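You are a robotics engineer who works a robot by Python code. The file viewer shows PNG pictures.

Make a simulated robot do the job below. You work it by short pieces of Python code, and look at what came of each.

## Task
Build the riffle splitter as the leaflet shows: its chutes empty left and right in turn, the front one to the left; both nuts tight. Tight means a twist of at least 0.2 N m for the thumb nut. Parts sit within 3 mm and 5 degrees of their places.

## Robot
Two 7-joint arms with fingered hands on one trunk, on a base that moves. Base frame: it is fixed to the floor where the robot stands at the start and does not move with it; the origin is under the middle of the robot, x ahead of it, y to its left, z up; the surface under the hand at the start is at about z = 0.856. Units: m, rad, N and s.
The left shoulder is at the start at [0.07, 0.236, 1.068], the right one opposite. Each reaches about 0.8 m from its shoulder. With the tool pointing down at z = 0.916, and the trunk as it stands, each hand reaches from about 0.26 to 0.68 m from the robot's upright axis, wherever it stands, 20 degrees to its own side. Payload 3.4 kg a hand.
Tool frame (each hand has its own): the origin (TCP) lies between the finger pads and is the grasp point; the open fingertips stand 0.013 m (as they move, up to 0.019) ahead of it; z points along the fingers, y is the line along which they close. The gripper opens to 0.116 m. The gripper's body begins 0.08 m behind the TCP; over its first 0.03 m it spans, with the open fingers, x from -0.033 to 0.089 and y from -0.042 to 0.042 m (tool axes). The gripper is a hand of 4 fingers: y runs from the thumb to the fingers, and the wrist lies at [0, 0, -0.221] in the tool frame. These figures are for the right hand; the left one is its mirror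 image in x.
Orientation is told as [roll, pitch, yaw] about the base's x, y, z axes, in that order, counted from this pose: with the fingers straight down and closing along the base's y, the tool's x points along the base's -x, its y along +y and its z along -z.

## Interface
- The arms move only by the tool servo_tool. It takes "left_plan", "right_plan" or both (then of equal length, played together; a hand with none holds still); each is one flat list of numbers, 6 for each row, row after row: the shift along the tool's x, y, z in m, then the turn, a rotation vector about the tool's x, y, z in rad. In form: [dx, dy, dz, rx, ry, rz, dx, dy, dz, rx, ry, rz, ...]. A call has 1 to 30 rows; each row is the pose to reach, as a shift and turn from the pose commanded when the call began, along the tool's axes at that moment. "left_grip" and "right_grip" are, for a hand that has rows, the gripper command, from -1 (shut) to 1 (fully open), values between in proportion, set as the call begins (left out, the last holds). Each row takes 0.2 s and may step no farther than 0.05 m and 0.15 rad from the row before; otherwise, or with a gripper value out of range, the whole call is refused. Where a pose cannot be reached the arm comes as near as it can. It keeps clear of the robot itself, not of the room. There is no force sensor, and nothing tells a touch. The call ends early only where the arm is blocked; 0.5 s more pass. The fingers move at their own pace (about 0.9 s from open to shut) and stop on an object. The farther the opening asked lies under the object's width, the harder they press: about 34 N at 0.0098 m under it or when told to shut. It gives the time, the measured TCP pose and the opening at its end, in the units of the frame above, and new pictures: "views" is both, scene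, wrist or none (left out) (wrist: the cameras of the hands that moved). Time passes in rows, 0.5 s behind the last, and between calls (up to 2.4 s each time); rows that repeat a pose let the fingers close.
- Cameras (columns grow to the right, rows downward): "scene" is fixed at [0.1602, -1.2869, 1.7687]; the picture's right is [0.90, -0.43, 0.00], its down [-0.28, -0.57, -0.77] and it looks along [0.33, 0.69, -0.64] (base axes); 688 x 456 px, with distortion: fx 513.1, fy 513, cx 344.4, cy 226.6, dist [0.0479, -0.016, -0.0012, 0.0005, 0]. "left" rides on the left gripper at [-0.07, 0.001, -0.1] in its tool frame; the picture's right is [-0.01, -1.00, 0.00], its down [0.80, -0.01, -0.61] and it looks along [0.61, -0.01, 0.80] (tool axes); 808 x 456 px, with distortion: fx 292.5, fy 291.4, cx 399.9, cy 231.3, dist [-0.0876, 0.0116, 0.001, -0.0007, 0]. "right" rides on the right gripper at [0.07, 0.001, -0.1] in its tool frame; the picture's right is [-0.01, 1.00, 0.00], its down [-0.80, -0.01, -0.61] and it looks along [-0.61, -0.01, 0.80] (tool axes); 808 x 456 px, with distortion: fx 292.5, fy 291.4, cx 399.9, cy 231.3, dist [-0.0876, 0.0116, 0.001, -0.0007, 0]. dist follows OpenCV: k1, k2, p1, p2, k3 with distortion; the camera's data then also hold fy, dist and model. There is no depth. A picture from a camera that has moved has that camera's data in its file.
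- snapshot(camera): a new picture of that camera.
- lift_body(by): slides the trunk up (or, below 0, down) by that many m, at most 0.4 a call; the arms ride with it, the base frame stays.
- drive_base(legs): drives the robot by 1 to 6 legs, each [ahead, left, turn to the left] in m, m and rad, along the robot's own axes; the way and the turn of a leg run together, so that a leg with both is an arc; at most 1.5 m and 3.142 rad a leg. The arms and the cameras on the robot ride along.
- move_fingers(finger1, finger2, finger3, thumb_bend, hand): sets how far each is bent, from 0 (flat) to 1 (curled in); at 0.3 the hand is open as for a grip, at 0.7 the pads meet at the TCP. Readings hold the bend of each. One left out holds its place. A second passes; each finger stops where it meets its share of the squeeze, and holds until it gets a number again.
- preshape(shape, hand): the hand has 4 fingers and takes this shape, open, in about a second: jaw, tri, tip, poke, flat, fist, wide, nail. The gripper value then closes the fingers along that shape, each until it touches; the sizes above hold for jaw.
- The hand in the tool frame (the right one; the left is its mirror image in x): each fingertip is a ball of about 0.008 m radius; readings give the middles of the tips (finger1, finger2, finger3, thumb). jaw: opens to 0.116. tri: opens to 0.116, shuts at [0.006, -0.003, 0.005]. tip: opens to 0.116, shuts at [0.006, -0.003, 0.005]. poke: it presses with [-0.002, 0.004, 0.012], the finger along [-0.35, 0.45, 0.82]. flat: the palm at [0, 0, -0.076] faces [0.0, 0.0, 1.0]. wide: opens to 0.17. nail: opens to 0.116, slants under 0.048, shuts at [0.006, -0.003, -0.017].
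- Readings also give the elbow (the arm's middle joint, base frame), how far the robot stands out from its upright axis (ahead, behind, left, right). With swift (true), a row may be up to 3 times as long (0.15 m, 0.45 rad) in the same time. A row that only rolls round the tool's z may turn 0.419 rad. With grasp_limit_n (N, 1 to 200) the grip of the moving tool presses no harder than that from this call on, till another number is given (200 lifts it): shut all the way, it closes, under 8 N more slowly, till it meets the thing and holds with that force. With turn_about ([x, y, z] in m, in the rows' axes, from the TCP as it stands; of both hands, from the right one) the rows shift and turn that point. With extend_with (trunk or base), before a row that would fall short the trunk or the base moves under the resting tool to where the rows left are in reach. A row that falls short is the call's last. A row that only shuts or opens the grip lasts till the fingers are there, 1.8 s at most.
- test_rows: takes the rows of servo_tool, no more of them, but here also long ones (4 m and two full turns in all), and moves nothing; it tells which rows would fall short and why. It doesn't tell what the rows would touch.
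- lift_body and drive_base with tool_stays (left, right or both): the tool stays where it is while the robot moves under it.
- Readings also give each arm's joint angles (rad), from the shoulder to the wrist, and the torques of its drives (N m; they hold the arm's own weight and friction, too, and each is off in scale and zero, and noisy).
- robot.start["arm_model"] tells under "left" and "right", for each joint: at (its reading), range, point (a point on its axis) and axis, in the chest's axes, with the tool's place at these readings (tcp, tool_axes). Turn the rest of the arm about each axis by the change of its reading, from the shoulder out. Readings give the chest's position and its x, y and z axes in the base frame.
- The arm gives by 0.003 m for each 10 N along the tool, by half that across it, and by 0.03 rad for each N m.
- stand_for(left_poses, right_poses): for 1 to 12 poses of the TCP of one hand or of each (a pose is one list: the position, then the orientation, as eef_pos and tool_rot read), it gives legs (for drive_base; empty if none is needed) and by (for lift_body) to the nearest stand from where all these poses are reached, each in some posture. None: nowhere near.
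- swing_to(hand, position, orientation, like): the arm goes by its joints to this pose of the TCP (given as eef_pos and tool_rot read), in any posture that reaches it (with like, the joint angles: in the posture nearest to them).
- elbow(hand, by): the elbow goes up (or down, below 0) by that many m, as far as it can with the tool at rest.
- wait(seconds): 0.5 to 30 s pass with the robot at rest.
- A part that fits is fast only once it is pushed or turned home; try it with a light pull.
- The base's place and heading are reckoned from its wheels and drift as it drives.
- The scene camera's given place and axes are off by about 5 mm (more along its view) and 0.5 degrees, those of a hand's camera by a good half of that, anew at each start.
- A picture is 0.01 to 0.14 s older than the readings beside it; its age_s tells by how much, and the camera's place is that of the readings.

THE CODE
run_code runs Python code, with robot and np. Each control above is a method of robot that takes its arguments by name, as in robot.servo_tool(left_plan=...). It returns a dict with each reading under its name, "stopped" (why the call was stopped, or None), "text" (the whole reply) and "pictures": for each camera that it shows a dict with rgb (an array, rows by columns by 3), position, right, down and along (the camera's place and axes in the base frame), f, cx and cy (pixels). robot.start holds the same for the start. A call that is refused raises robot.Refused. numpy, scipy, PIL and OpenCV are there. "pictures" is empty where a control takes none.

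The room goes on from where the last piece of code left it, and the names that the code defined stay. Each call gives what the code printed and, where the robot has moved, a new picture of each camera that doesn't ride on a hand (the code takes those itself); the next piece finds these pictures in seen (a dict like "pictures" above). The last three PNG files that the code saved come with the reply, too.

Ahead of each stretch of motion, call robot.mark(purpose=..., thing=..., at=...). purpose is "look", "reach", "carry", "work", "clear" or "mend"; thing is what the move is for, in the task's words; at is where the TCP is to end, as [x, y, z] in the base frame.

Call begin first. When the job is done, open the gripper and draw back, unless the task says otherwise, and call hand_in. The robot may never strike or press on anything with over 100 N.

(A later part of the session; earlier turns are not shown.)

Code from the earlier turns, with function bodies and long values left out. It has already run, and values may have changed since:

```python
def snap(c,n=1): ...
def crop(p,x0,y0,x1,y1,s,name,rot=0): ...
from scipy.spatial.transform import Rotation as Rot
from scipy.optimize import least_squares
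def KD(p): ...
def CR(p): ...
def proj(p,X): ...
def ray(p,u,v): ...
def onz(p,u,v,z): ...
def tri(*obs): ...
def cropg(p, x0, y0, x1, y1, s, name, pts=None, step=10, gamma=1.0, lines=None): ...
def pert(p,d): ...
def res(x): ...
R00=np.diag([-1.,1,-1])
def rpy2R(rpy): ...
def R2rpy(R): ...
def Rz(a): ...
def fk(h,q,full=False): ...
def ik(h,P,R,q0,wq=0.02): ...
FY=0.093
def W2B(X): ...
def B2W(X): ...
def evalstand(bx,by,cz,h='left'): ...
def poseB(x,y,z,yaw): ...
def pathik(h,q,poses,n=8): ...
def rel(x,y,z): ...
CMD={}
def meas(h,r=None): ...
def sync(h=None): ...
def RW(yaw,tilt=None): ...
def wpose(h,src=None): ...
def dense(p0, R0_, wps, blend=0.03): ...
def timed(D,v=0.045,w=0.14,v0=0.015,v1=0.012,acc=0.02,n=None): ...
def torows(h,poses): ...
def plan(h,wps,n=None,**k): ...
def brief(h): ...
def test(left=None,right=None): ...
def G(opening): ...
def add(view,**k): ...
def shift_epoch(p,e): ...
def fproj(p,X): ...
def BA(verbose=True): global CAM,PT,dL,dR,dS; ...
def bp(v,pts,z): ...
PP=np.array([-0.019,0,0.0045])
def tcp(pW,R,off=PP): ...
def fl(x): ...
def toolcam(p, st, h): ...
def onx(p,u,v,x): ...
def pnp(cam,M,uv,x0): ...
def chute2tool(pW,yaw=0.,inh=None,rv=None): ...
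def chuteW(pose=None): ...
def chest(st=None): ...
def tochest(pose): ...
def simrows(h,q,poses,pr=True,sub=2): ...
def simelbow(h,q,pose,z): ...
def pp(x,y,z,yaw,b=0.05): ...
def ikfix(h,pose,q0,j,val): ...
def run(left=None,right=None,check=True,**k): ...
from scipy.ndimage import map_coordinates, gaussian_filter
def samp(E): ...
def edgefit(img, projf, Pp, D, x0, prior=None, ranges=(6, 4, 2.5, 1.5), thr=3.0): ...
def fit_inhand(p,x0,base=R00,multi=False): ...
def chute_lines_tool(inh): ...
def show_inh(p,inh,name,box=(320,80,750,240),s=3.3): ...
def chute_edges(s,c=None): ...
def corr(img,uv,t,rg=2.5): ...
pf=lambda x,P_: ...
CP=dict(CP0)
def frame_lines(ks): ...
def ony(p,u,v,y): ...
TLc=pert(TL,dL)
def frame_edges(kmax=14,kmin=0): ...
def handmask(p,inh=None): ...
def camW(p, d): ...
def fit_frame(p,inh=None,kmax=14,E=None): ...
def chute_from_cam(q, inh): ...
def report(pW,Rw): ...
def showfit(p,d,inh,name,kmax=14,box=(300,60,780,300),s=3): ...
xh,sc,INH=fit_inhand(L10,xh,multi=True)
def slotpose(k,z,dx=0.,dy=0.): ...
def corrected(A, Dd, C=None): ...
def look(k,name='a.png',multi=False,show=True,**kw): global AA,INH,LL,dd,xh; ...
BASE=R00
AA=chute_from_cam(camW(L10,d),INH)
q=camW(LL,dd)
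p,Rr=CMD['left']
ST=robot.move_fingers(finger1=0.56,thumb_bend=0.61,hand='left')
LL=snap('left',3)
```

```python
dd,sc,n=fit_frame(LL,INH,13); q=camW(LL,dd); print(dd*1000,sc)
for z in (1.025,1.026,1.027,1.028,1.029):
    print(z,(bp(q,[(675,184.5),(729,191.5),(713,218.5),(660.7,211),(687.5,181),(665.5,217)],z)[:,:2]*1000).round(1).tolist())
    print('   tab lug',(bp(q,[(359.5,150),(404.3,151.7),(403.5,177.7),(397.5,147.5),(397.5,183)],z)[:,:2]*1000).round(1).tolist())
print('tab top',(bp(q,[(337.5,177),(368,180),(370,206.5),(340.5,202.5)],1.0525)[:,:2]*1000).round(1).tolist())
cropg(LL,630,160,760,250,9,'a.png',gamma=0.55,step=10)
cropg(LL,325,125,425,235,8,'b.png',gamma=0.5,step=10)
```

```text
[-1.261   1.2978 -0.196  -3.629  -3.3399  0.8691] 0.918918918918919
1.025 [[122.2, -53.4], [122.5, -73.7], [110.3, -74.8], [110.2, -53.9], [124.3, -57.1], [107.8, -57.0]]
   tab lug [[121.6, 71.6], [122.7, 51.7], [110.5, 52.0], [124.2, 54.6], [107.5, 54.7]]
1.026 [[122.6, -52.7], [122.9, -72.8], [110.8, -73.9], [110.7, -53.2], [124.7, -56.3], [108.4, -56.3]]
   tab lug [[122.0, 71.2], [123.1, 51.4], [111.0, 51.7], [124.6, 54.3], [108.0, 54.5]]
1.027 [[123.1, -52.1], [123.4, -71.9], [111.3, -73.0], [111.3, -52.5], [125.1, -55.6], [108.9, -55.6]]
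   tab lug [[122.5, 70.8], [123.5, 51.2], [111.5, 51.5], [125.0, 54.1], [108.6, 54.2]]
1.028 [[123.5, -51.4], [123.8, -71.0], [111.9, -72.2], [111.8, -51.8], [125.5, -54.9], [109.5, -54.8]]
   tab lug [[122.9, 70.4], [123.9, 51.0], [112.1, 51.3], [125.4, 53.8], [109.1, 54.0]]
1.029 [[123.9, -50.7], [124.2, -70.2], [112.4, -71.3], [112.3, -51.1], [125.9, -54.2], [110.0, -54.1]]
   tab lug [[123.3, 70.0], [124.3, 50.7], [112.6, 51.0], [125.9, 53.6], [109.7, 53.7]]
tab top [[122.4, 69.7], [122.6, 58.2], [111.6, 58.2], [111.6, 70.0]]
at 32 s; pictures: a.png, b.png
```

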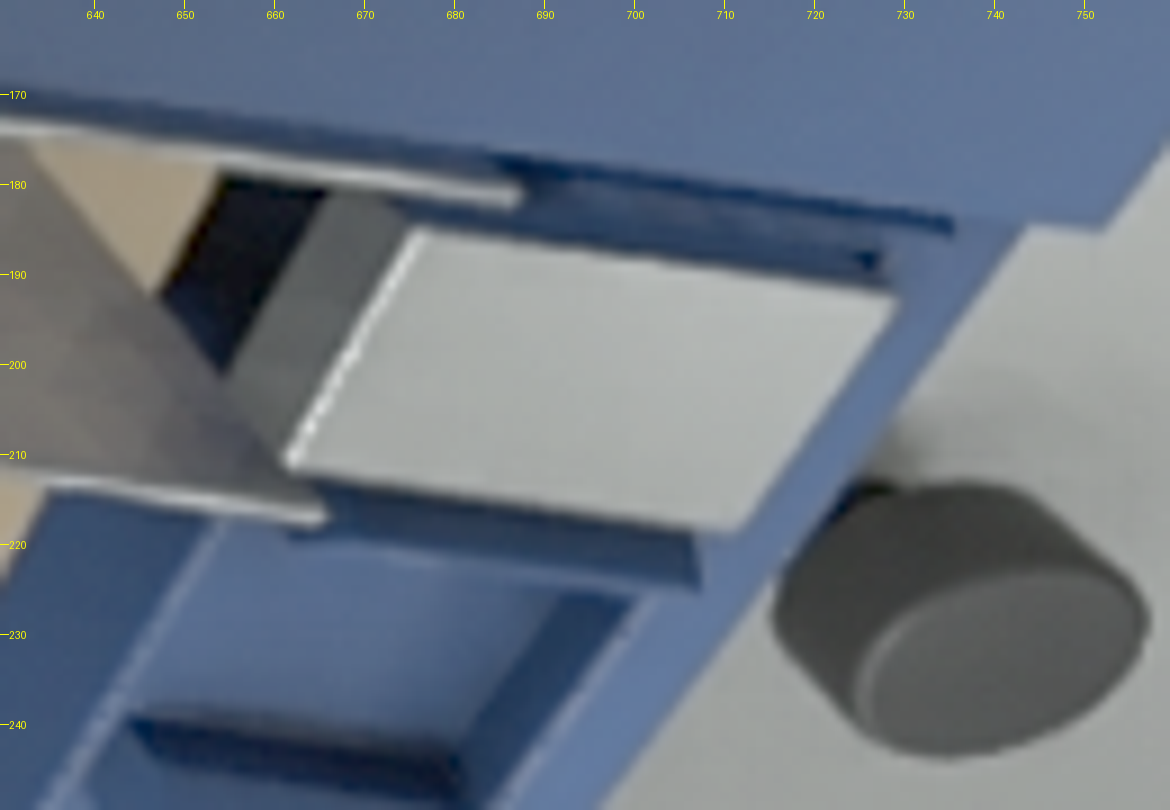

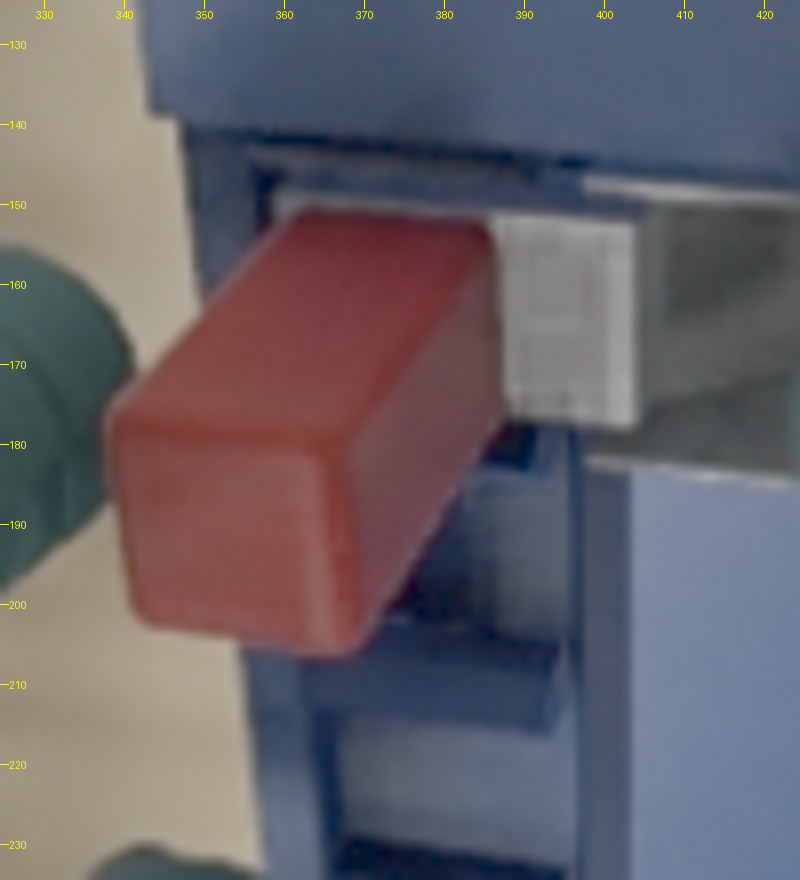

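```python
ZSEAT=1.027
print(B2W(PT['A6']),B2W(PT['A0']),B2W(PT['B6']),B2W(PT['B2']))
RX=lambda i:-0.1471+0.03885*i
RY={'A':0.3751,'B':0.5553}
ZP=0.9835
def pinchW():
    p,R_=CMD['left']; return B2W(p+R_@PP)
def goto_pick(rack,i,yaw,bias=(0,0,0)):
    global BASE,xh
    c=pinchW(); t=np.array([RX(i),RY[rack],ZP])-np.array(bias)
    R1_=RW(yaw); wps=[(tcp([c[0],c[1],1.085],CMD['left'][1]),CMD['left'][1],0.015)]
    top=np.array([t[0],t[1],1.045]); 
    mid=np.array([(c[0]+t[0])/2,(c[1]+t[1])/2,1.085]); wps.append((tcp(mid,RW(yaw/2)),RW(yaw/2),0.1))
    wps+=[(tcp(top,R1_),R1_,0.025),(tcp(t,R1_),R1_)]
    robot.mark(purpose='reach',thing='chute',at=fl(wps[-1][0]))
    pl=plan('left',wps,w=0.145,v1=0.008); print('rows',len(pl))
    BASE=R00 if abs(yaw)<1 else np.diag([1.,-1,-1])
    xh=np.r_[np.array([-.0185,0,.019])-BASE@[0,.0642,0],0,0,0]
    return pl
def check_hand(name='a.png',multi=True,show=True):
    global xh,INH,LL
    LL=snap('left',3); xh,sc,INH=fit_inhand(LL,xh,BASE,multi)
    print('inhand',(xh[:3]*1000).round(1),np.degrees(xh[3:]).round(1),round(sc,2),'tab in tool',((INH[0]+INH[1]@[0,.0642,.014])*1000).round(1))
    if show: show_inh(LL,INH,name,box=(330,80,730,230) if BASE[1,1]>0 else (60,80,460,230),s=3)
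pl=goto_pick('B',6,np.pi)
run(pl[:3]); run(pl[3:],left_grip=G(0.026))
check_hand()
```

```text
[0.086  0.3751 0.9949] [-0.147   0.3748  0.9963] [0.0854 0.5556 0.9945] [-0.0703  0.5543  0.9969]
rows 25
t=33.4 left W [0.1014 0.0861 1.0886] [ 0.218 -0.018  0.228] err [ 1.4 -2.7 -0.9] open 0.0342 q [1.744, 0.309, -1.794, 1.44, -1.456, 1.628, -0.243] stopped None
t=39.1 left W [0.1057 0.5547 0.9882] [0.     0.     3.1402] err [ 0.7 -0.6  0.2] open 0.0267 q [1.515, 1.11, -1.857, 0.942, -1.388, 1.285, 1.377] stopped None
inhand [-19.   63.   19.4] [0.2 0.1 0. ] 0.8 tab in tool [-19.   -1.2   5.1]
at 39 s; pictures: scene, a.png
```

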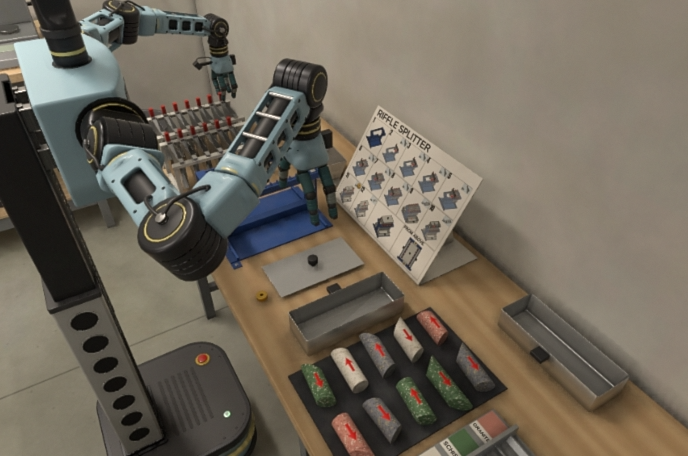

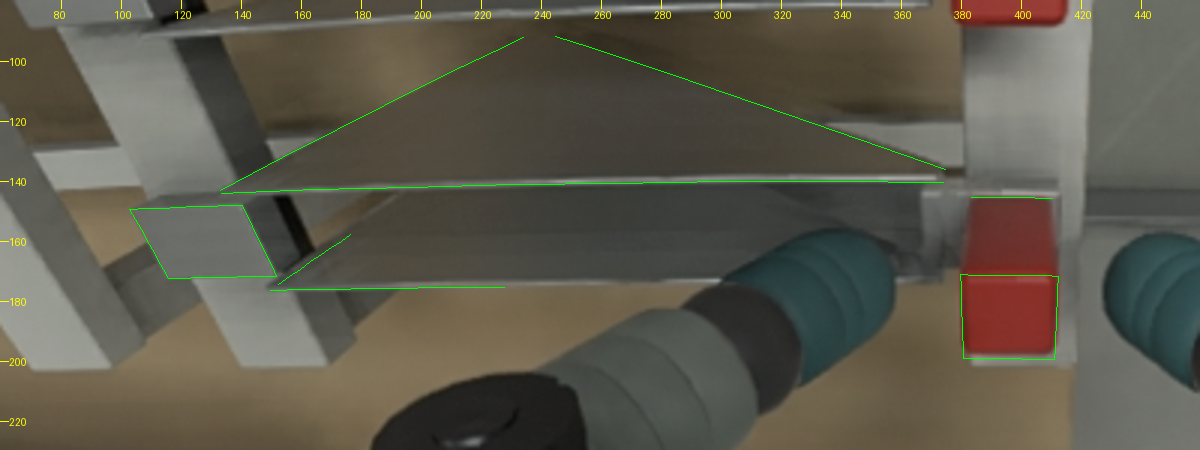

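```python
run([CMD['left']],left_grip=G(0.006),grasp_limit_n=20)
print(ST['left_bend'],ST['left_fingertips'],ST['left_shape'])
check_hand()
```

```text
t=40.5 left W [0.1056 0.5547 0.9879] [ 0.001  -0.      3.1402] err [ 0.6 -0.6 -0.1] open 0.0091 q [1.515, 1.11, -1.857, 0.944, -1.388, 1.283, 1.377] stopped None
[0.67, 0.72, 0.72, 0.67] [[-0.0185, 0.0122, 0.0045], [0.0191, 0.0056, 0.002], [0.0191, -0.0047, 0.0013], [-0.0194, -0.0108, 0.0041]] tip
inhand [-19.   65.1  18.9] [ 0.4  0.2 -0. ] 0.8 tab in tool [-19.1   1.    4.5]
at 41 s; pictures: scene, a.png
```

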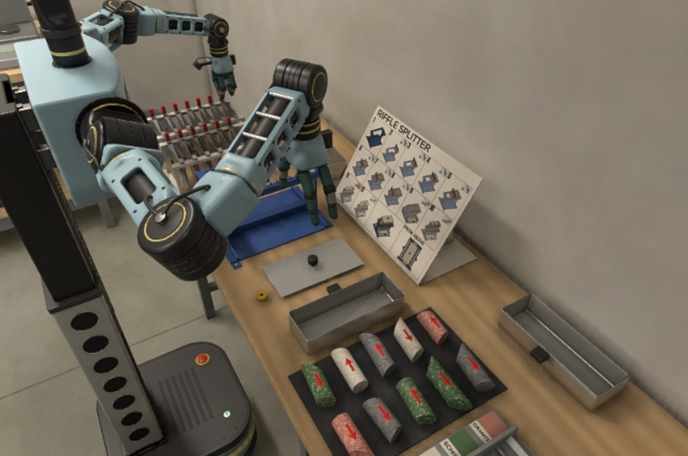

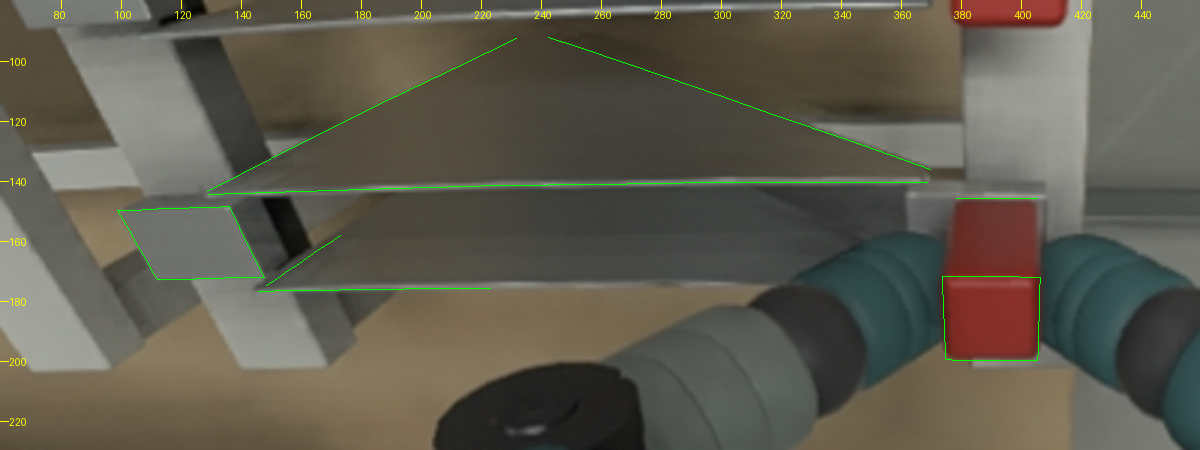

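```python
def liftoff(dz=0.03):
    c=pinchW(); R_=CMD['left'][1]
    return [(tcp(c+[0,0.004,0.008],R_),R_,0.003),(tcp(c+[0,0.006,dz],R_),R_)]
robot.mark(purpose='carry',thing='chute',at=fl(tcp([0.099,-0.065,1.0415],RW(0))))
run(plan('left',liftoff(),v=0.02,v0=0.008))
check_hand()
```

```text
t=41.6 left W [0.1064 0.5614 1.0183] [-0.002   0.002   3.1402] err [1.4 0.1 0.3] open 0.0083 q [1.576, 1.131, -1.841, 0.953, -1.414, 1.353, 1.372] stopped None
inhand [-20.8  64.5  19.7] [ 5.9  3.4 -0.3] 0.4 tab in tool [-22.1   2.1  -0.8]
at 42 s; pictures: scene, a.png
```

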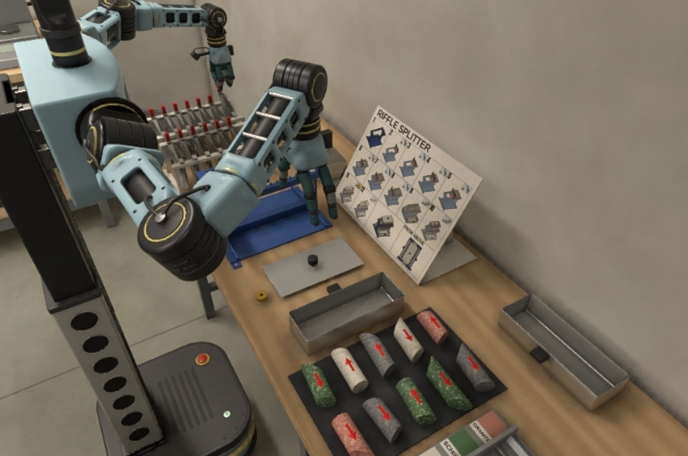

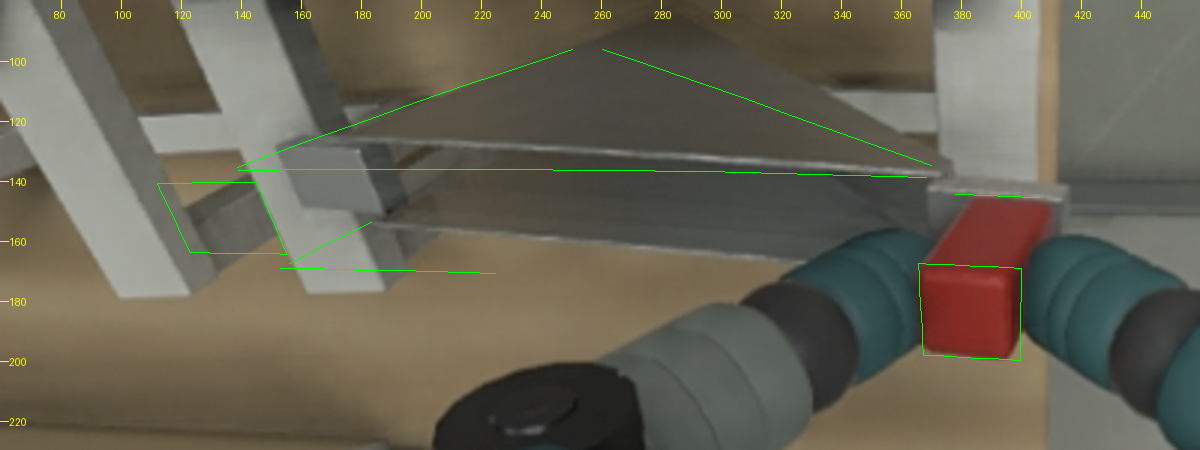

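```python
def pitched(x0,deg):
    piv=BASE@np.array([0,.064,.014]); Rn=Rot.from_rotvec([np.radians(deg),0,0])
    return np.r_[np.array([-.019,0.001,.0045])-Rn.apply(piv),Rn.as_rotvec()]
xh=pitched(xh,13.5); xh,sc,INH=fit_inhand(LL,xh,BASE,True); print(xh[:3]*1000,np.degrees(xh[3:]),sc,ST['left_fingertips'])
report(*chute_from_cam(camW(LL,np.zeros(6)),INH))
run([CMD['left']],left_grip=-1,grasp_limit_n=200)
print(ST['left_bend'],ST['left_fingertips'])
check_hand()
report(*chute_from_cam(camW(LL,np.zeros(6)),INH))
```

```text
[-18.9008  61.2614  33.2359] [12.8278  0.1279 -0.0576] 0.8058252427184466 [[-0.0189, 0.0132, 0.0041], [0.0191, 0.0056, 0.002], [0.0184, -0.0059, 0.0022], [-0.0191, -0.0083, 0.0033]]
centre [ 87.4 500.4 986. ] tab lug [  87.5  563.  1000.2] far lug [ 87.3 439.  972. ] tip x 87.4
t=42.3 left W [0.1065 0.5613 1.0181] [0.     0.     3.1402] err [ 1.5 -0.   0.1] open 0.0089 q [1.576, 1.131, -1.841, 0.953, -1.414, 1.353, 1.372] stopped None
[0.67, 0.72, 0.72, 0.68] [[-0.0193, 0.0135, 0.0052], [0.019, 0.0051, 0.0009], [0.0189, -0.0041, 0.001], [-0.019, -0.0079, 0.002]]
inhand [-19.1  61.4  32.4] [13.2  0.3  0.1] 0.8 tab in tool [-19.1   2.1   4.1]
centre [ 87.2 500.1 986.6] tab lug [  87.4  562.7 1001.2] far lug [ 87.  438.8 972.3] tip x 87.4
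at 42 s; pictures: scene, a.png
```

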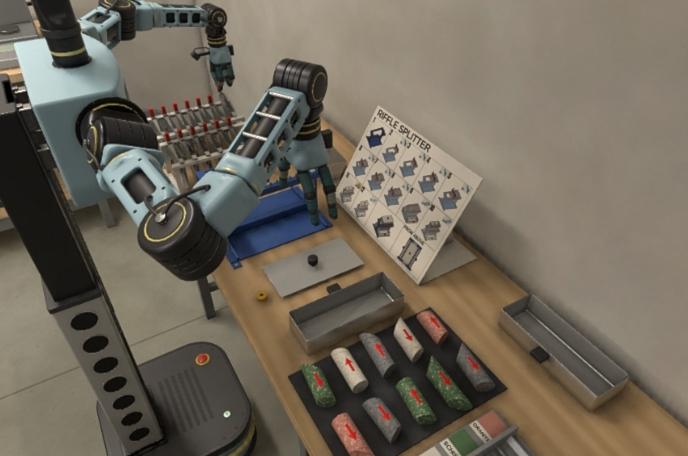

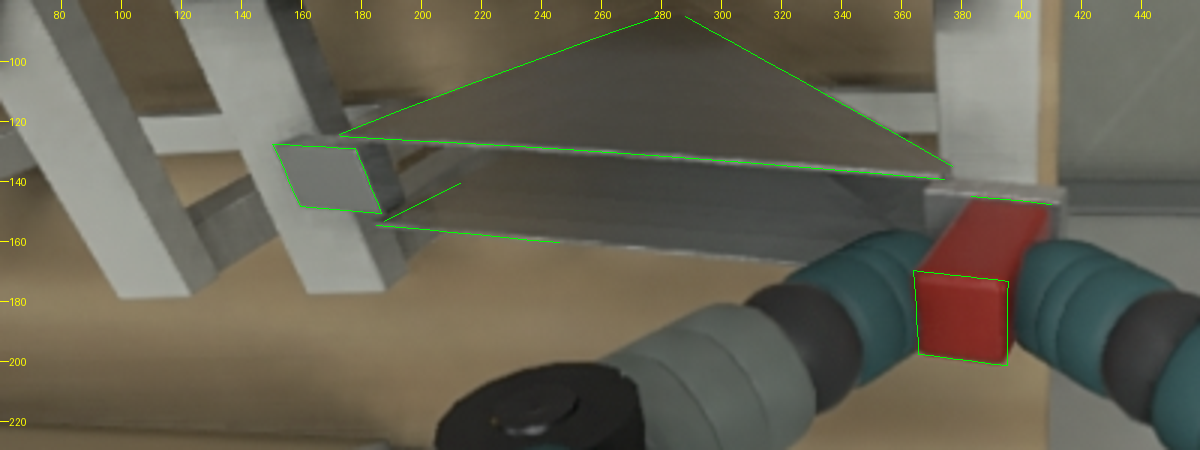

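```python
c=pinchW(); Rt=RW(np.pi,[-0.20,0,0])
run(plan('left',[(tcp(c,Rt),Rt)],v=0.02,w=0.08))
print(ST['left_bend'],ST['left_fingertips'])
LL=snap('left',3)
res_=[fit_inhand(LL,pitched(xh,a),BASE,False) for a in (13,15,17,19,21,23,25)]
xh,sc,INH=max(res_,key=lambda r:r[1]); print(xh[:3]*1000,np.degrees(xh[3:]),sc)
report(*chute_from_cam(camW(LL,np.zeros(6)),INH))
show_inh(LL,INH,'a.png',box=(60,50,480,230),s=3)
```

```text
t=43.7 left W [0.1062 0.5628 1.018 ] [ 0.196  -0.003   3.1412] err [1.2 0.6 0.1] open 0.0088 q [1.482, 1.014, -1.761, 0.607, -1.199, 1.466, 1.119] stopped None
[0.67, 0.72, 0.72, 0.68] [[-0.0193, 0.0135, 0.0052], [0.019, 0.0051, 0.0009], [0.0189, -0.0041, 0.001], [-0.019, -0.0079, 0.002]]
[-19.0365  61.1292  33.4591] [13.8179  0.357   0.1416] 0.8058252427184466
centre [ 86.1 494.6 997.7] tab lug [  86.4  558.7 1000.5] far lug [ 85.9 431.6 995. ] tip x 86.4
at 44 s; pictures: scene, a.png
```

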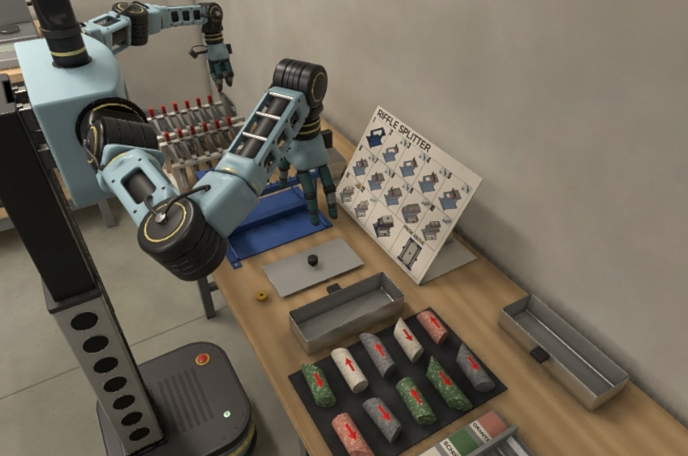

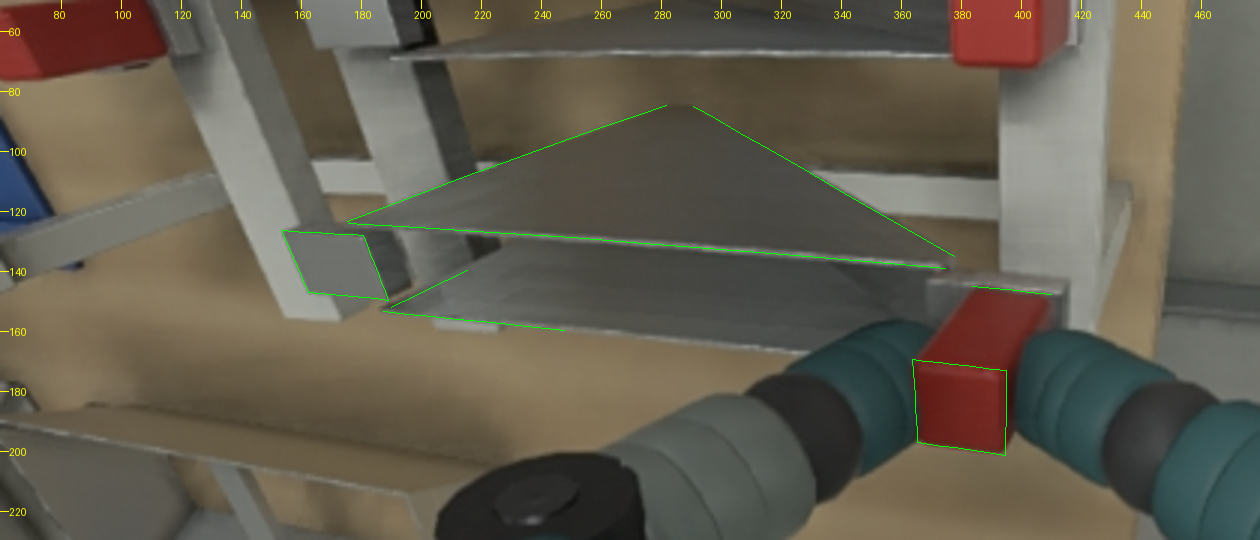

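```python
def Rx(a): return Rot.from_euler('x',a).as_matrix()
def c2t(pW,yaw=0.,pitch=0.):
    t,Rc=INH; Rt=Rz(FY+yaw)@Rx(pitch)@Rc.T
    return (W2B(pW)-Rt@t,Rt)
def carry_wps(k,lift_pitch=0.,bias=(0,0,0),zc=1.175):
    pW,_=chuteW(CMD['left']); sg=1 if k%2 else -1; yw=0 if sg>0 else -np.pi
    w=[c2t([pW[0],pW[1]+0.005,pW[2]+0.008],0,lift_pitch*0.2)+(0.003,),c2t([pW[0],pW[1]+0.008,zc+0.06*lift_pitch],0,lift_pitch)+(0.04,)]
    up=slotpose(k,zc,-0.009,0.012)[0]; lo=slotpose(k,1.042,-0.004,0.002)[0]-np.array(bias)
    if sg<0:
        # turn about the tab while it travels
        ta=pW+[0,.072,0]; tb=up+[0,-.064,0]; tm=(ta+tb)/2; tm[0]=max(tm[0],-0.06)
        w.append(c2t([tm[0]-0.064,tm[1],zc],-np.pi/2,lift_pitch/2)+(0.15,))
    w+=[c2t(up,yw)+(0.04,),c2t(lo+[-0.004,sg*0.004,0.025],yw)+(0.01,),c2t(lo,yw)]
    return w
pl=plan('left',carry_wps(12,0.14),w=0.145,v1=0.006); print(len(pl))
test(pl)
simrows('left',ST['left_joint angles'],pl,sub=1)
print([B2W(p[0]).round(3).tolist() for p in pl[::4]])
```

```text
30
every row is in reach
left fingertips at the last pose, as now bent (base frame): [[0.538, -0.221, 1.058], [0.501, -0.234, 1.06], [0.502, -0.242, 1.058], [0.54, -0.243, 1.056]]
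[ 1.62 -0.25 -1.78  0.95 -1.5   1.64 -0.38] maxerr 0.0002 0.001 elbow [0.33 0.14 0.01]
[[0.105, 0.568, 1.041], [0.104, 0.55, 1.205], [0.099, 0.427, 1.205], [0.093, 0.305, 1.201], [0.087, 0.188, 1.197], [0.081, 0.075, 1.195], [0.074, -0.035, 1.193], [0.074, -0.073, 1.075]]
at 44 s; pictures: scene
```

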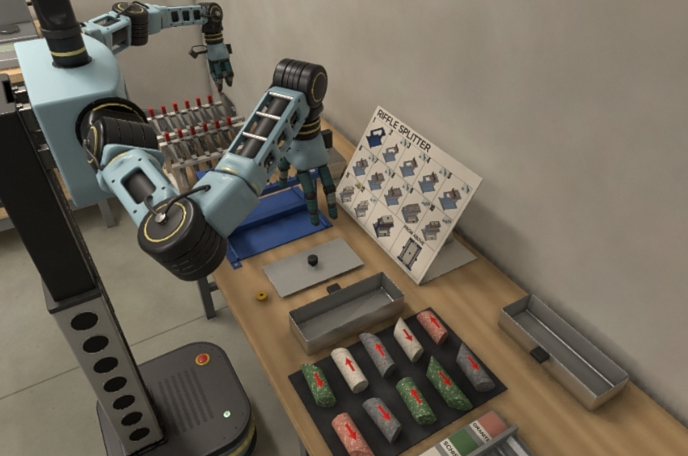

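```python
run(pl)
BOX=lambda:(320,90,760,250) if BASE[1,1]>0 else (40,90,480,250)
look(12,multi=True,box=BOX(),s=3.2)
```

```text
t=51.1 left W [ 0.0751 -0.0703  1.061 ] [ 0.241 -0.006  0.005] err [-0.9  0.   1.2] open 0.0082 q [1.684, -0.239, -1.847, 0.998, -1.403, 1.6, -0.363] stopped None
inhand [-18.9  61.9  28.3] [8.9 0.5 0. ] 0.78 frame [ 0.3  0.8 -0.5 -0.3 -1.1 -1.5] 0.77 115
centre [  93.6   -3.4 1047.7] tab lug [  93.9  -67.3 1042.2] far lug [  93.3   59.4 1053.1] tip x 93.2
at 51 s; pictures: scene, a.png
```

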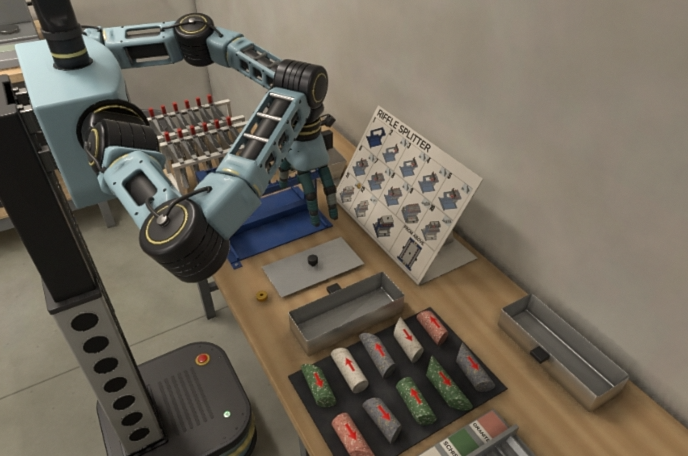

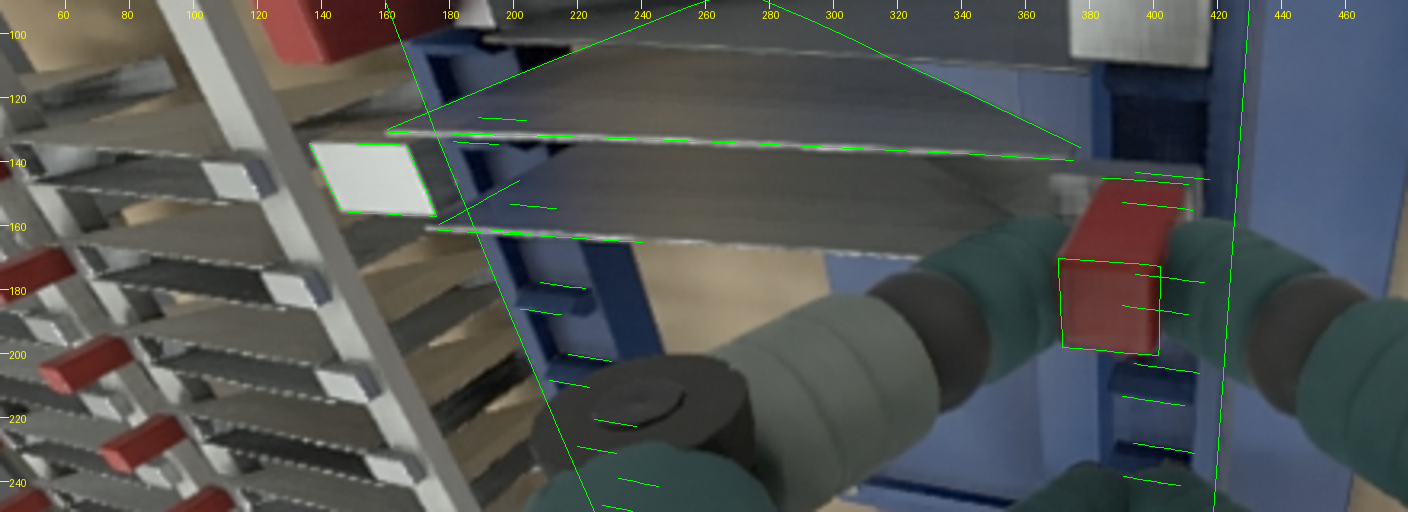

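```python
def approach(k,z=1.0345):
    w1=corrected(AA,slotpose(k,z+0.004,-0.001,0.001)); w2=corrected(AA,slotpose(k,z))
    run(plan('left',[w1+(0.002,),w2],v=0.008,w=0.05,v0=0.006,v1=0.005))
approach(12)
look(12,multi=True,box=BOX(),s=3.2)
```

```text
t=52.2 left W [ 0.0816 -0.0658  1.0529] [ 0.156 -0.005 -0.002] err [0.6 0.6 0.7] open 0.0083 q [1.674, -0.154, -1.831, 1.086, -1.414, 1.518, -0.363] stopped None
inhand [-17.7  64.2  29. ] [ 5.1 -2.4  0.6] 0.72 frame [-0.1 -0.5 -1.2  5.  -1.1 -4.8] 0.82 114
centre [  98.3    0.8 1034.5] tab lug [  97.   -63.2 1029.7] far lug [  99.6   63.6 1039.2] tip x 104.3
at 52 s; pictures: scene, a.png
```

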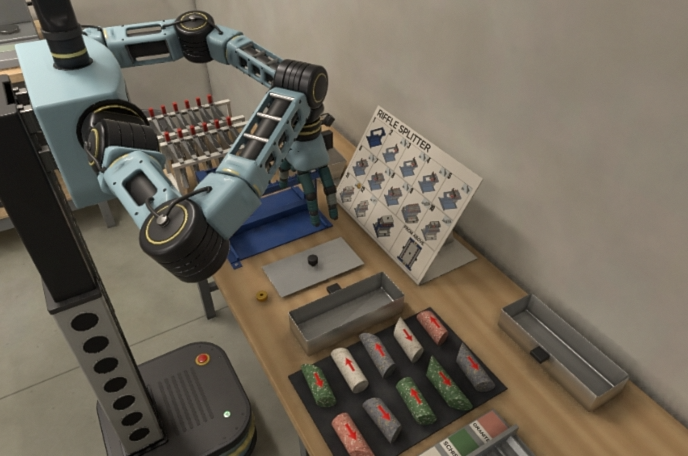

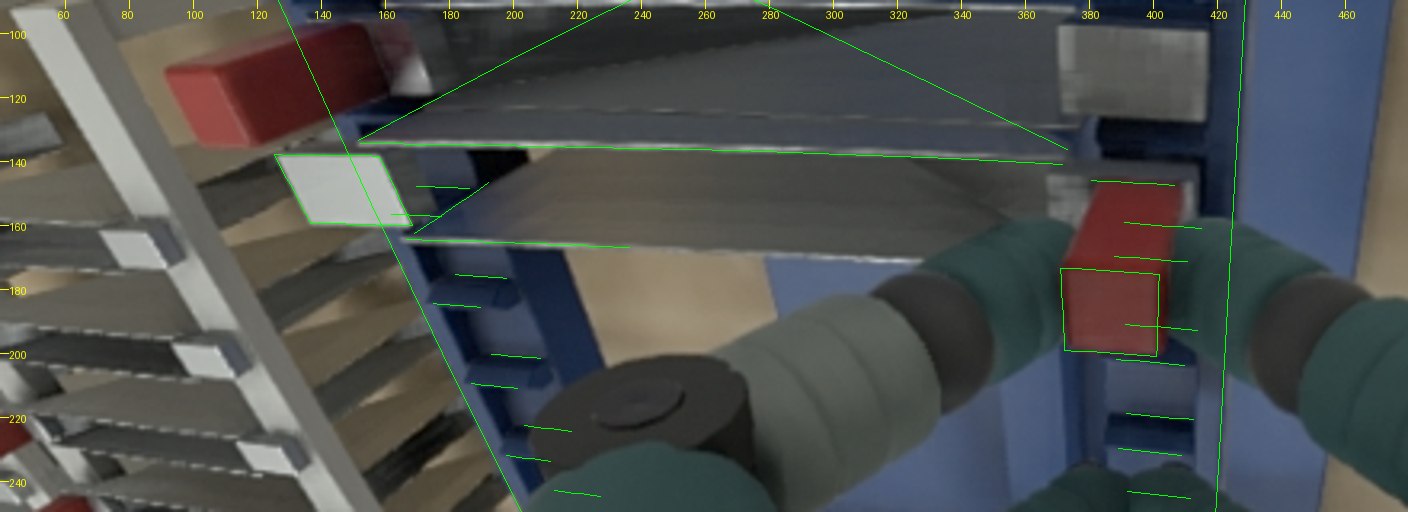

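```python
PIV=np.array([0,.0642,.0145])
def fit2(p,ref,low=True,pitches=None):
    # params: pivot in tool (3), rotvec (3); ref=(pivot,rotvec) prior
    s=np.sign((BASE.T@np.array([-1,0,0]))[0]); E=chute_edges(s)
    if low:
        c=CP; w=s*c['w']; E=E[:9]+E[11:]+[((w,c['wy0'],-.006),(w,c['wy0'],0),2)]
    Pp,D=samp(E)
    pf=lambda x,P_:fproj(TLc,Rot.from_rotvec(x[3:]).apply((P_-PIV)@BASE.T)+x[:3])
    prior=lambda x:(x-ref)/np.array([.0005,.002,.0003,.2,.006,.01])
    best=None
    for dp in (pitches if pitches is not None else np.radians([0,-1.5,1.5,-3,3,-4.5,4.5,-6,6,-8,8,-10,10])):
        xi=ref.copy(); xi[3]+=dp
        r=edgefit(p['avg'],pf,Pp,D,xi,prior=prior,ranges=(5,3,1.5))
        if best is None or r[1]>best[1]+0.005: best=r
    x=best[0]; Rc=Rot.from_rotvec(x[3:]).as_matrix()@BASE
    return x,best[1],(x[:3]-Rc@PIV,Rc)
def look(k,name='a.png',low=True,show=True,**kw):
    global XP,INH,LL,AA,dd
    LL=snap('left',3); ref=REF.copy(); ref[3]=XP[3]
    XP,sc,INH=fit2(LL,ref,low)
    dd,sc2,n=fit_frame(LL,INH,k); AA=chute_from_cam(camW(LL,dd),INH)
    print('pivot',(XP[:3]*1000).round(1),np.degrees(XP[3:]).round(1),round(sc,2),'frame',(dd*1000).round(1),round(sc2,2),n); report(*AA)
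    if show: showfit(LL,dd,INH,name,k,box=BOX(),s=3.2)
    return AA
REF=np.array([-.019,.001,.0042,0,.004,0]); XP=REF.copy(); XP[3]=np.radians(7)
look(12); print(ST['left_fingertips'])
```

```text
pivot [-16.6   1.5   8.3] [ 5.3 -2.7  0.5] 0.87 frame [-0.1 -0.5 -1.3  5.2 -1.  -4.8] 0.82 114
centre [  98.6    0.6 1034.8] tab lug [  97.4  -63.5 1030.3] far lug [  99.8   63.4 1039.4] tip x 105.0
[[-0.0184, 0.0111, 0.0038], [0.019, 0.0051, 0.0009], [0.0189, -0.0041, 0.001], [-0.0185, -0.0104, 0.004]]
at 52 s; pictures: a.png
```

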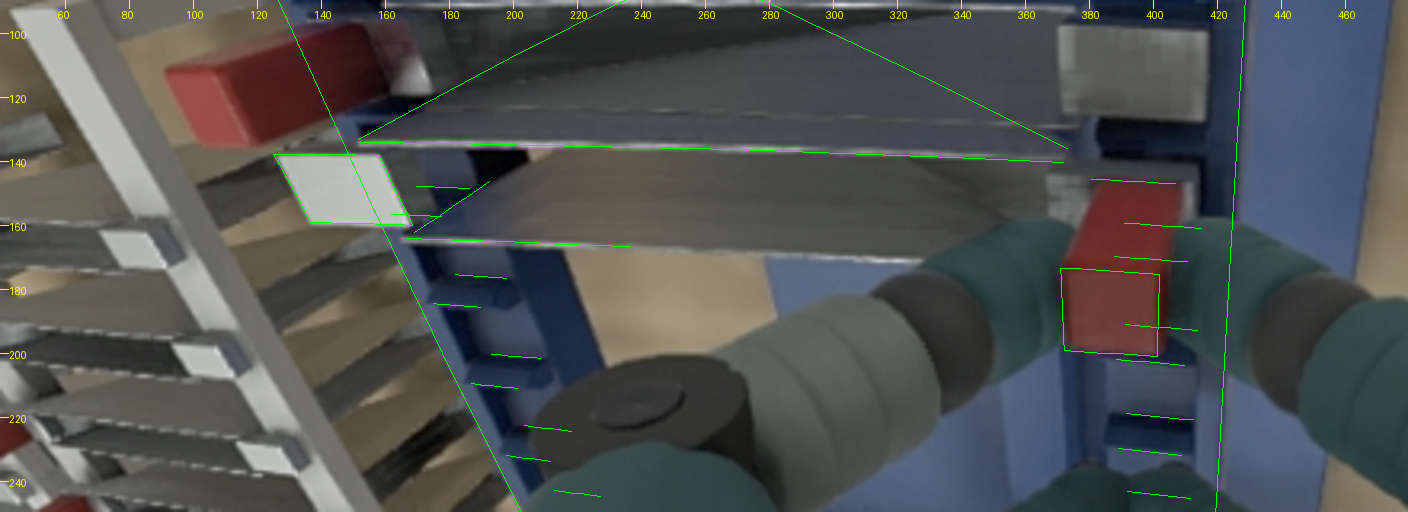

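```python
def edgefit(img,projf,Pp,D,x0,prior=None,ranges=(6,4,2.5,1.5),thr=3.0,red=None):
    a=img.astype(float)
    im=[gaussian_filter(np.sqrt(a[...,c]+4)*16,0.6) for c in range(3)]
    if red is not None: im.append(gaussian_filter(np.clip((a[...,0]-a[...,1])/(a[...,0]+a[...,1]+10),0.03,0.25)*250,0.6))
    x=np.array(x0,float)
    for rg in ranges:
        uv=projf(x,Pp); t=projf(x,Pp+D*1e-3)-uv; t/=np.linalg.norm(t,axis=1)[:,None]; n=np.c_[-t[:,1],t[:,0]]
        ss=np.arange(-rg-.5,rg+.51,.25); pr=[]
        for ch in im:
            acc=0
            for o in(-1,0,1):
                q=uv[:,None,:]+n[:,None,:]*ss[None,:,None]+t[:,None,:]*o
                acc=acc+map_coordinates(ch,[q[...,1],q[...,0]],order=1,mode='nearest')/3
            pr.append(acc)
        pr=np.array(pr); dg=pr[:,:,4:]-pr[:,:,:-4]; g=np.linalg.norm(dg[:3],axis=0); sg=ss[2:-2]
        if red is not None: g[red]=np.abs(dg[3][red])
        sc=g*np.exp(-0.5*(sg/(rg*0.8))**2); k=sc.argmax(1); i=np.arange(len(k))
        for _ in range(4):
            kk=np.clip(k,1,len(sg)-2); k=kk+np.argmax(np.c_[g[i,kk-1],g[i,kk],g[i,kk+1]],1)-1
        gm=g[i,k]; ok=(gm>thr)&(k>0)&(k<len(sg)-1)&(uv[:,0]>3)&(uv[:,0]<804)&(uv[:,1]>3)&(uv[:,1]<452)
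        tg=uv+n*sg[k][:,None]; w=np.clip(gm/12,0.3,1)*ok; sc_=0.5*max(1,rg/2.5)
        def f(x):
            r=((projf(x,Pp)-tg)*n).sum(1)*w/sc_; r=np.sign(r)*np.sqrt(np.log1p(r*r))
            return r if prior is None else np.r_[r,prior(x)]
        x=least_squares(f,x,x_scale=[.001]*3+[.01]*(len(x)-3)).x
    e=((projf(x,Pp)-tg)*n).sum(1)
    return x,float(np.mean(ok&(np.abs(e)<0.9))),e,ok
def fit2(p,ref,low=True,pitches=None,sig=(.0004,.002,.0003,.2,.006,.01)):
    s=np.sign((BASE.T@np.array([-1,0,0]))[0]); E=chute_edges(s); c=CP
    Er=[E[1],E[2],E[3],E[12],((s*.005,c['ty1'],.001),(s*.005,c['ty1'],.008),2),((s*.005,c['ty0'],.001),(s*.005,c['ty0'],.008),2)]
    Eo=E[4:9]+[E[11],E[13]]+([((s*c['w'],c['wy0'],-.006),(s*c['w'],c['wy0'],0),2)] if low else E[9:11])
    P1_,D1=samp(Er); P2_,D2=samp(Eo); Pp=np.r_[P1_,P2_]; D=np.r_[D1,D2]; red=np.arange(len(Pp))<len(P1_)
    pf=lambda x,P_:fproj(TLc,Rot.from_rotvec(x[3:]).apply((P_-PIV)@BASE.T)+x[:3])
    prior=lambda x:(x-ref)/np.array(sig)
    best=None
    for dp in (pitches if pitches is not None else np.radians([0,-1.5,1.5,-3,3,-4.5,4.5,-6,6,-8,8,-10,10])):
        xi=ref.copy(); xi[3]+=dp
        r=edgefit(p['avg'],pf,Pp,D,xi,prior=prior,ranges=(5,3,1.5),red=red)
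        if best is None or r[1]>best[1]+0.005: best=r
    x=best[0]; Rc=Rot.from_rotvec(x[3:]).as_matrix()@BASE
    return x,best[1],(x[:3]-Rc@PIV,Rc)
look(12)
```

```text
pivot [-18.8   0.5   3.9] [5.6 0.1 0.6] 0.72 frame [ 0.1  0.7 -1.1  0.8 -1.1 -2.7] 0.83 111
centre [ 100.    -0.6 1038.4] tab lug [  99.   -64.7 1034.5] far lug [ 100.9   62.3 1042.2] tip x 101.3
at 52 s; pictures: a.png
```

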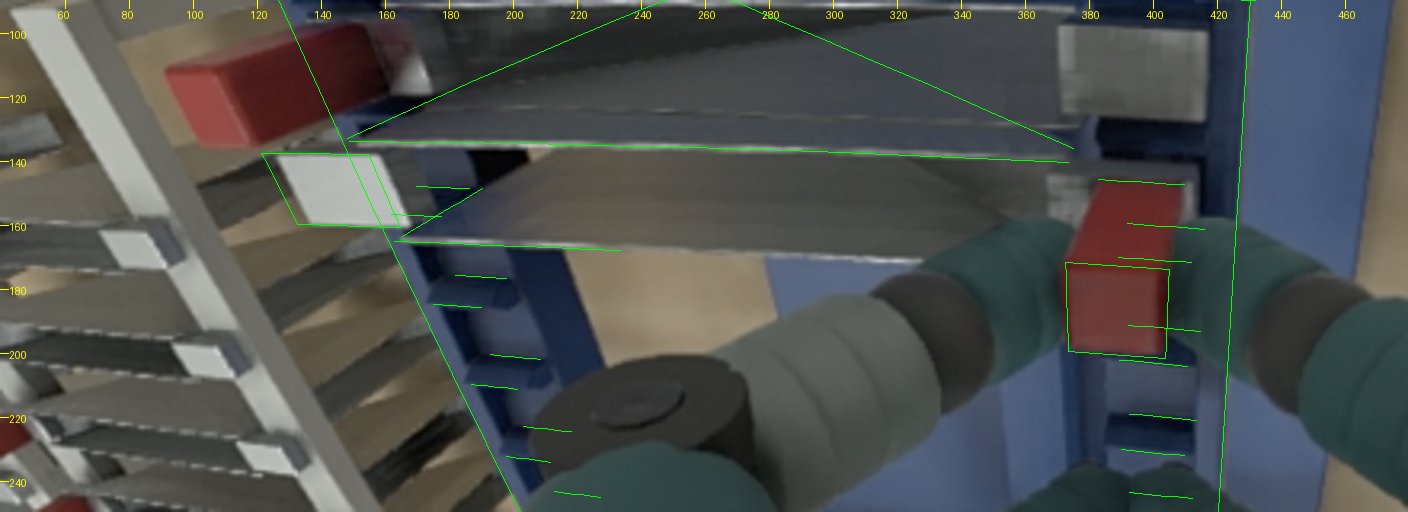

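```python
def edgefit(img,projf,Pp,D,x0,prior=None,ranges=(6,4,2.5,1.5),thr=3.0,kind=None,cache={}):
    if cache.get('id') is not img:
        a=img.astype(float); im=[gaussian_filter(np.sqrt(a[...,c]+4)*16,0.6) for c in range(3)]
        im.append(gaussian_filter(np.clip((a[...,0]-a[...,1])/(a[...,0]+a[...,1]+10),0.03,0.25)*250,0.6)); cache['id']=img; cache['im']=im
    im=cache['im']; x=np.array(x0,float); kind=np.zeros(len(Pp),int) if kind is None else kind
    for rg in ranges:
        uv=projf(x,Pp); t=projf(x,Pp+D*1e-3)-uv; t/=np.linalg.norm(t,axis=1)[:,None]; n=np.c_[-t[:,1],t[:,0]]
        ss=np.arange(-rg-1.5,rg+1.51,.25); pr=[]
        for ch in im:
            acc=0
            for o in(-1,0,1):
                q=uv[:,None,:]+n[:,None,:]*ss[None,:,None]+t[:,None,:]*o
                acc=acc+map_coordinates(ch,[q[...,1],q[...,0]],order=1,mode='nearest')/3
            pr.append(acc)
        pr=np.array(pr); dg=pr[:,:,8:-4]-pr[:,:,4:-8]; g=np.linalg.norm(dg[:3],axis=0); sg=ss[6:-6]
        g[kind==1]=np.abs(dg[3][kind==1]); lum=pr[:3].mean(0)
        g[kind==2]=(1.5*np.clip(lum[:,6:-6]-(lum[:,:-12]+lum[:,12:])/2,0,None))[kind==2]
        sc=g*np.exp(-0.5*(sg/(rg*0.8))**2); k=sc.argmax(1); i=np.arange(len(k))
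        for _ in range(4):
            kk=np.clip(k,1,len(sg)-2); k=kk+np.argmax(np.c_[g[i,kk-1],g[i,kk],g[i,kk+1]],1)-1
        gm=g[i,k]; ok=(gm>thr)&(k>0)&(k<len(sg)-1)&(uv[:,0]>3)&(uv[:,0]<804)&(uv[:,1]>3)&(uv[:,1]<452)
        tg=uv+n*sg[k][:,None]; w=np.clip(gm/12,0.3,1)*ok; sc_=0.5*max(1,rg/2.5)
        def f(x):
            r=((projf(x,Pp)-tg)*n).sum(1)*w/sc_; r=np.sign(r)*np.sqrt(np.log1p(r*r))
            return r if prior is None else np.r_[r,prior(x)]
        x=least_squares(f,x,x_scale=[.001]*3+[.01]*(len(x)-3)).x
    e=((projf(x,Pp)-tg)*n).sum(1)
    return x,float(np.mean(w*np.exp(-0.5*(e/0.9)**2))),e,ok
def fit2(p,ref,low=True,pitches=None,sig=(.0004,.002,.0003,.2,.006,.01)):
    s=np.sign((BASE.T@np.array([-1,0,0]))[0]); E=chute_edges(s); c=CP
    Er=[E[1],E[2],E[3],E[12],((s*.005,c['ty1'],.001),(s*.005,c['ty1'],.008),2),((s*.005,c['ty0'],.001),(s*.005,c['ty0'],.008),2)]
    Eo=[(a,b,9) for a,b,n in E[4:8]]+[E[13]]+([] if low else E[9:11])
    El=[((s*.008,.053,0),(s*.008,-.054,0),14),((-s*.008,-.01,0),(-s*.008,-.054,0),7)]
    Ps=[samp(e) for e in(Eo,Er,El)]; Pp=np.concatenate([a for a,b in Ps]); D=np.concatenate([b for a,b in Ps]); kind=np.concatenate([[i]*len(a) for i,(a,b) in enumerate(Ps)])
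    pf=lambda x,P_:fproj(TLc,Rot.from_rotvec(x[3:]).apply((P_-PIV)@BASE.T)+x[:3])
    prior=lambda x:(x-ref)/np.array(sig)
    best=None
    for dp in (pitches if pitches is not None else np.radians([0,-1,1,-2,2,-3,3,-4,4,-5,5,-6,6,-7.5,7.5,-9,9])):
        xi=ref.copy(); xi[3]+=dp
        r=edgefit(p['avg'],pf,Pp,D,xi,prior=prior,ranges=(5,3,1.5),kind=kind)
        if best is None or r[1]>best[1]+0.003: best=r
    x=best[0]; Rc=Rot.from_rotvec(x[3:]).as_matrix()@BASE
    return x,best[1],(x[:3]-Rc@PIV,Rc)
look(12)
```

```text
pivot [-18.9   0.3   4. ] [ 6.4 -0.   0.2] 0.82 frame [ 0.1  0.7 -1.1  1.2 -0.8 -2.6] 0.76 115
centre [  99.7   -0.9 1037.5] tab lug [  99.2  -65.1 1034.4] far lug [ 100.2   62.  1040.6] tip x 100.9
at 52 s; pictures: a.png
```

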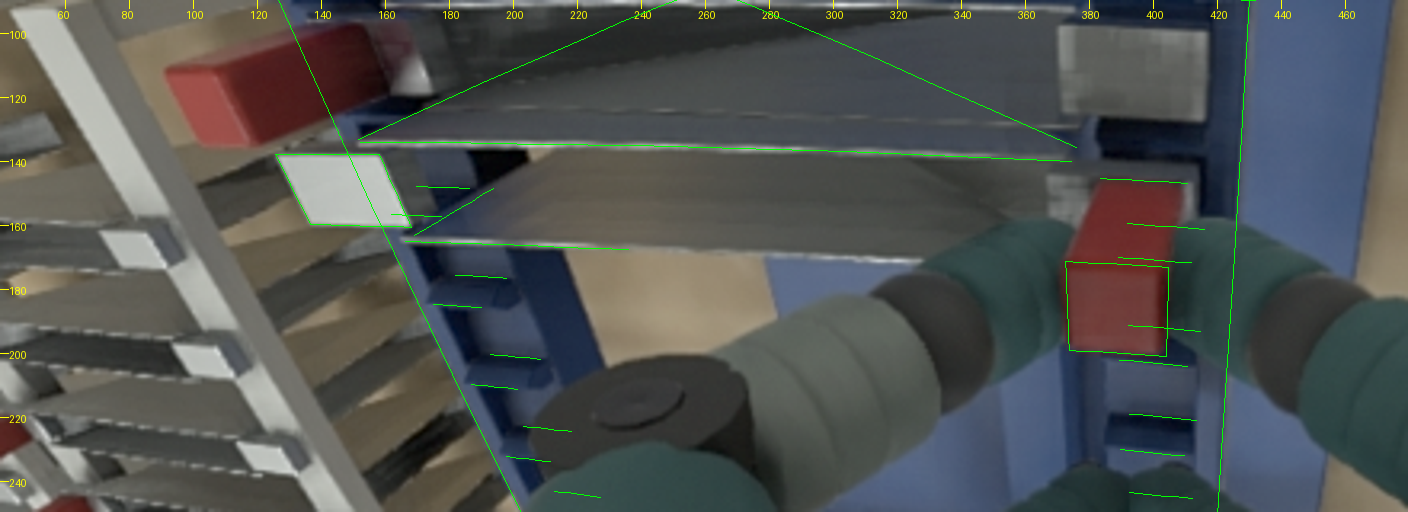

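```python
def seat(k,dx=-0.0003,z=1.027):
    ws=[corrected(AA,slotpose(k,zz,dx)) for zz in (1.033,1.0295,z)]
    run(ws)
seat(12,-0.0006)
look(12)
```

```text
t=53.2 left W [ 0.0808 -0.0661  1.0453] [0.111 0.001 0.007] err [ 0.5 -0.3  0.3] open 0.0081 q [1.658, -0.115, -1.826, 1.124, -1.417, 1.475, -0.351] stopped None
pivot [-18.8   0.4   3.8] [3.3 0.  0.3] 0.81 frame [-1.   0.9 -0.7  1.4 -0.8 -1.9] 0.76 127
centre [  98.3   -1.2 1031. ] tab lug [  98.2  -65.3 1027.3] far lug [  98.4   61.7 1034.6] tip x 98.4
at 53 s; pictures: scene, a.png
```

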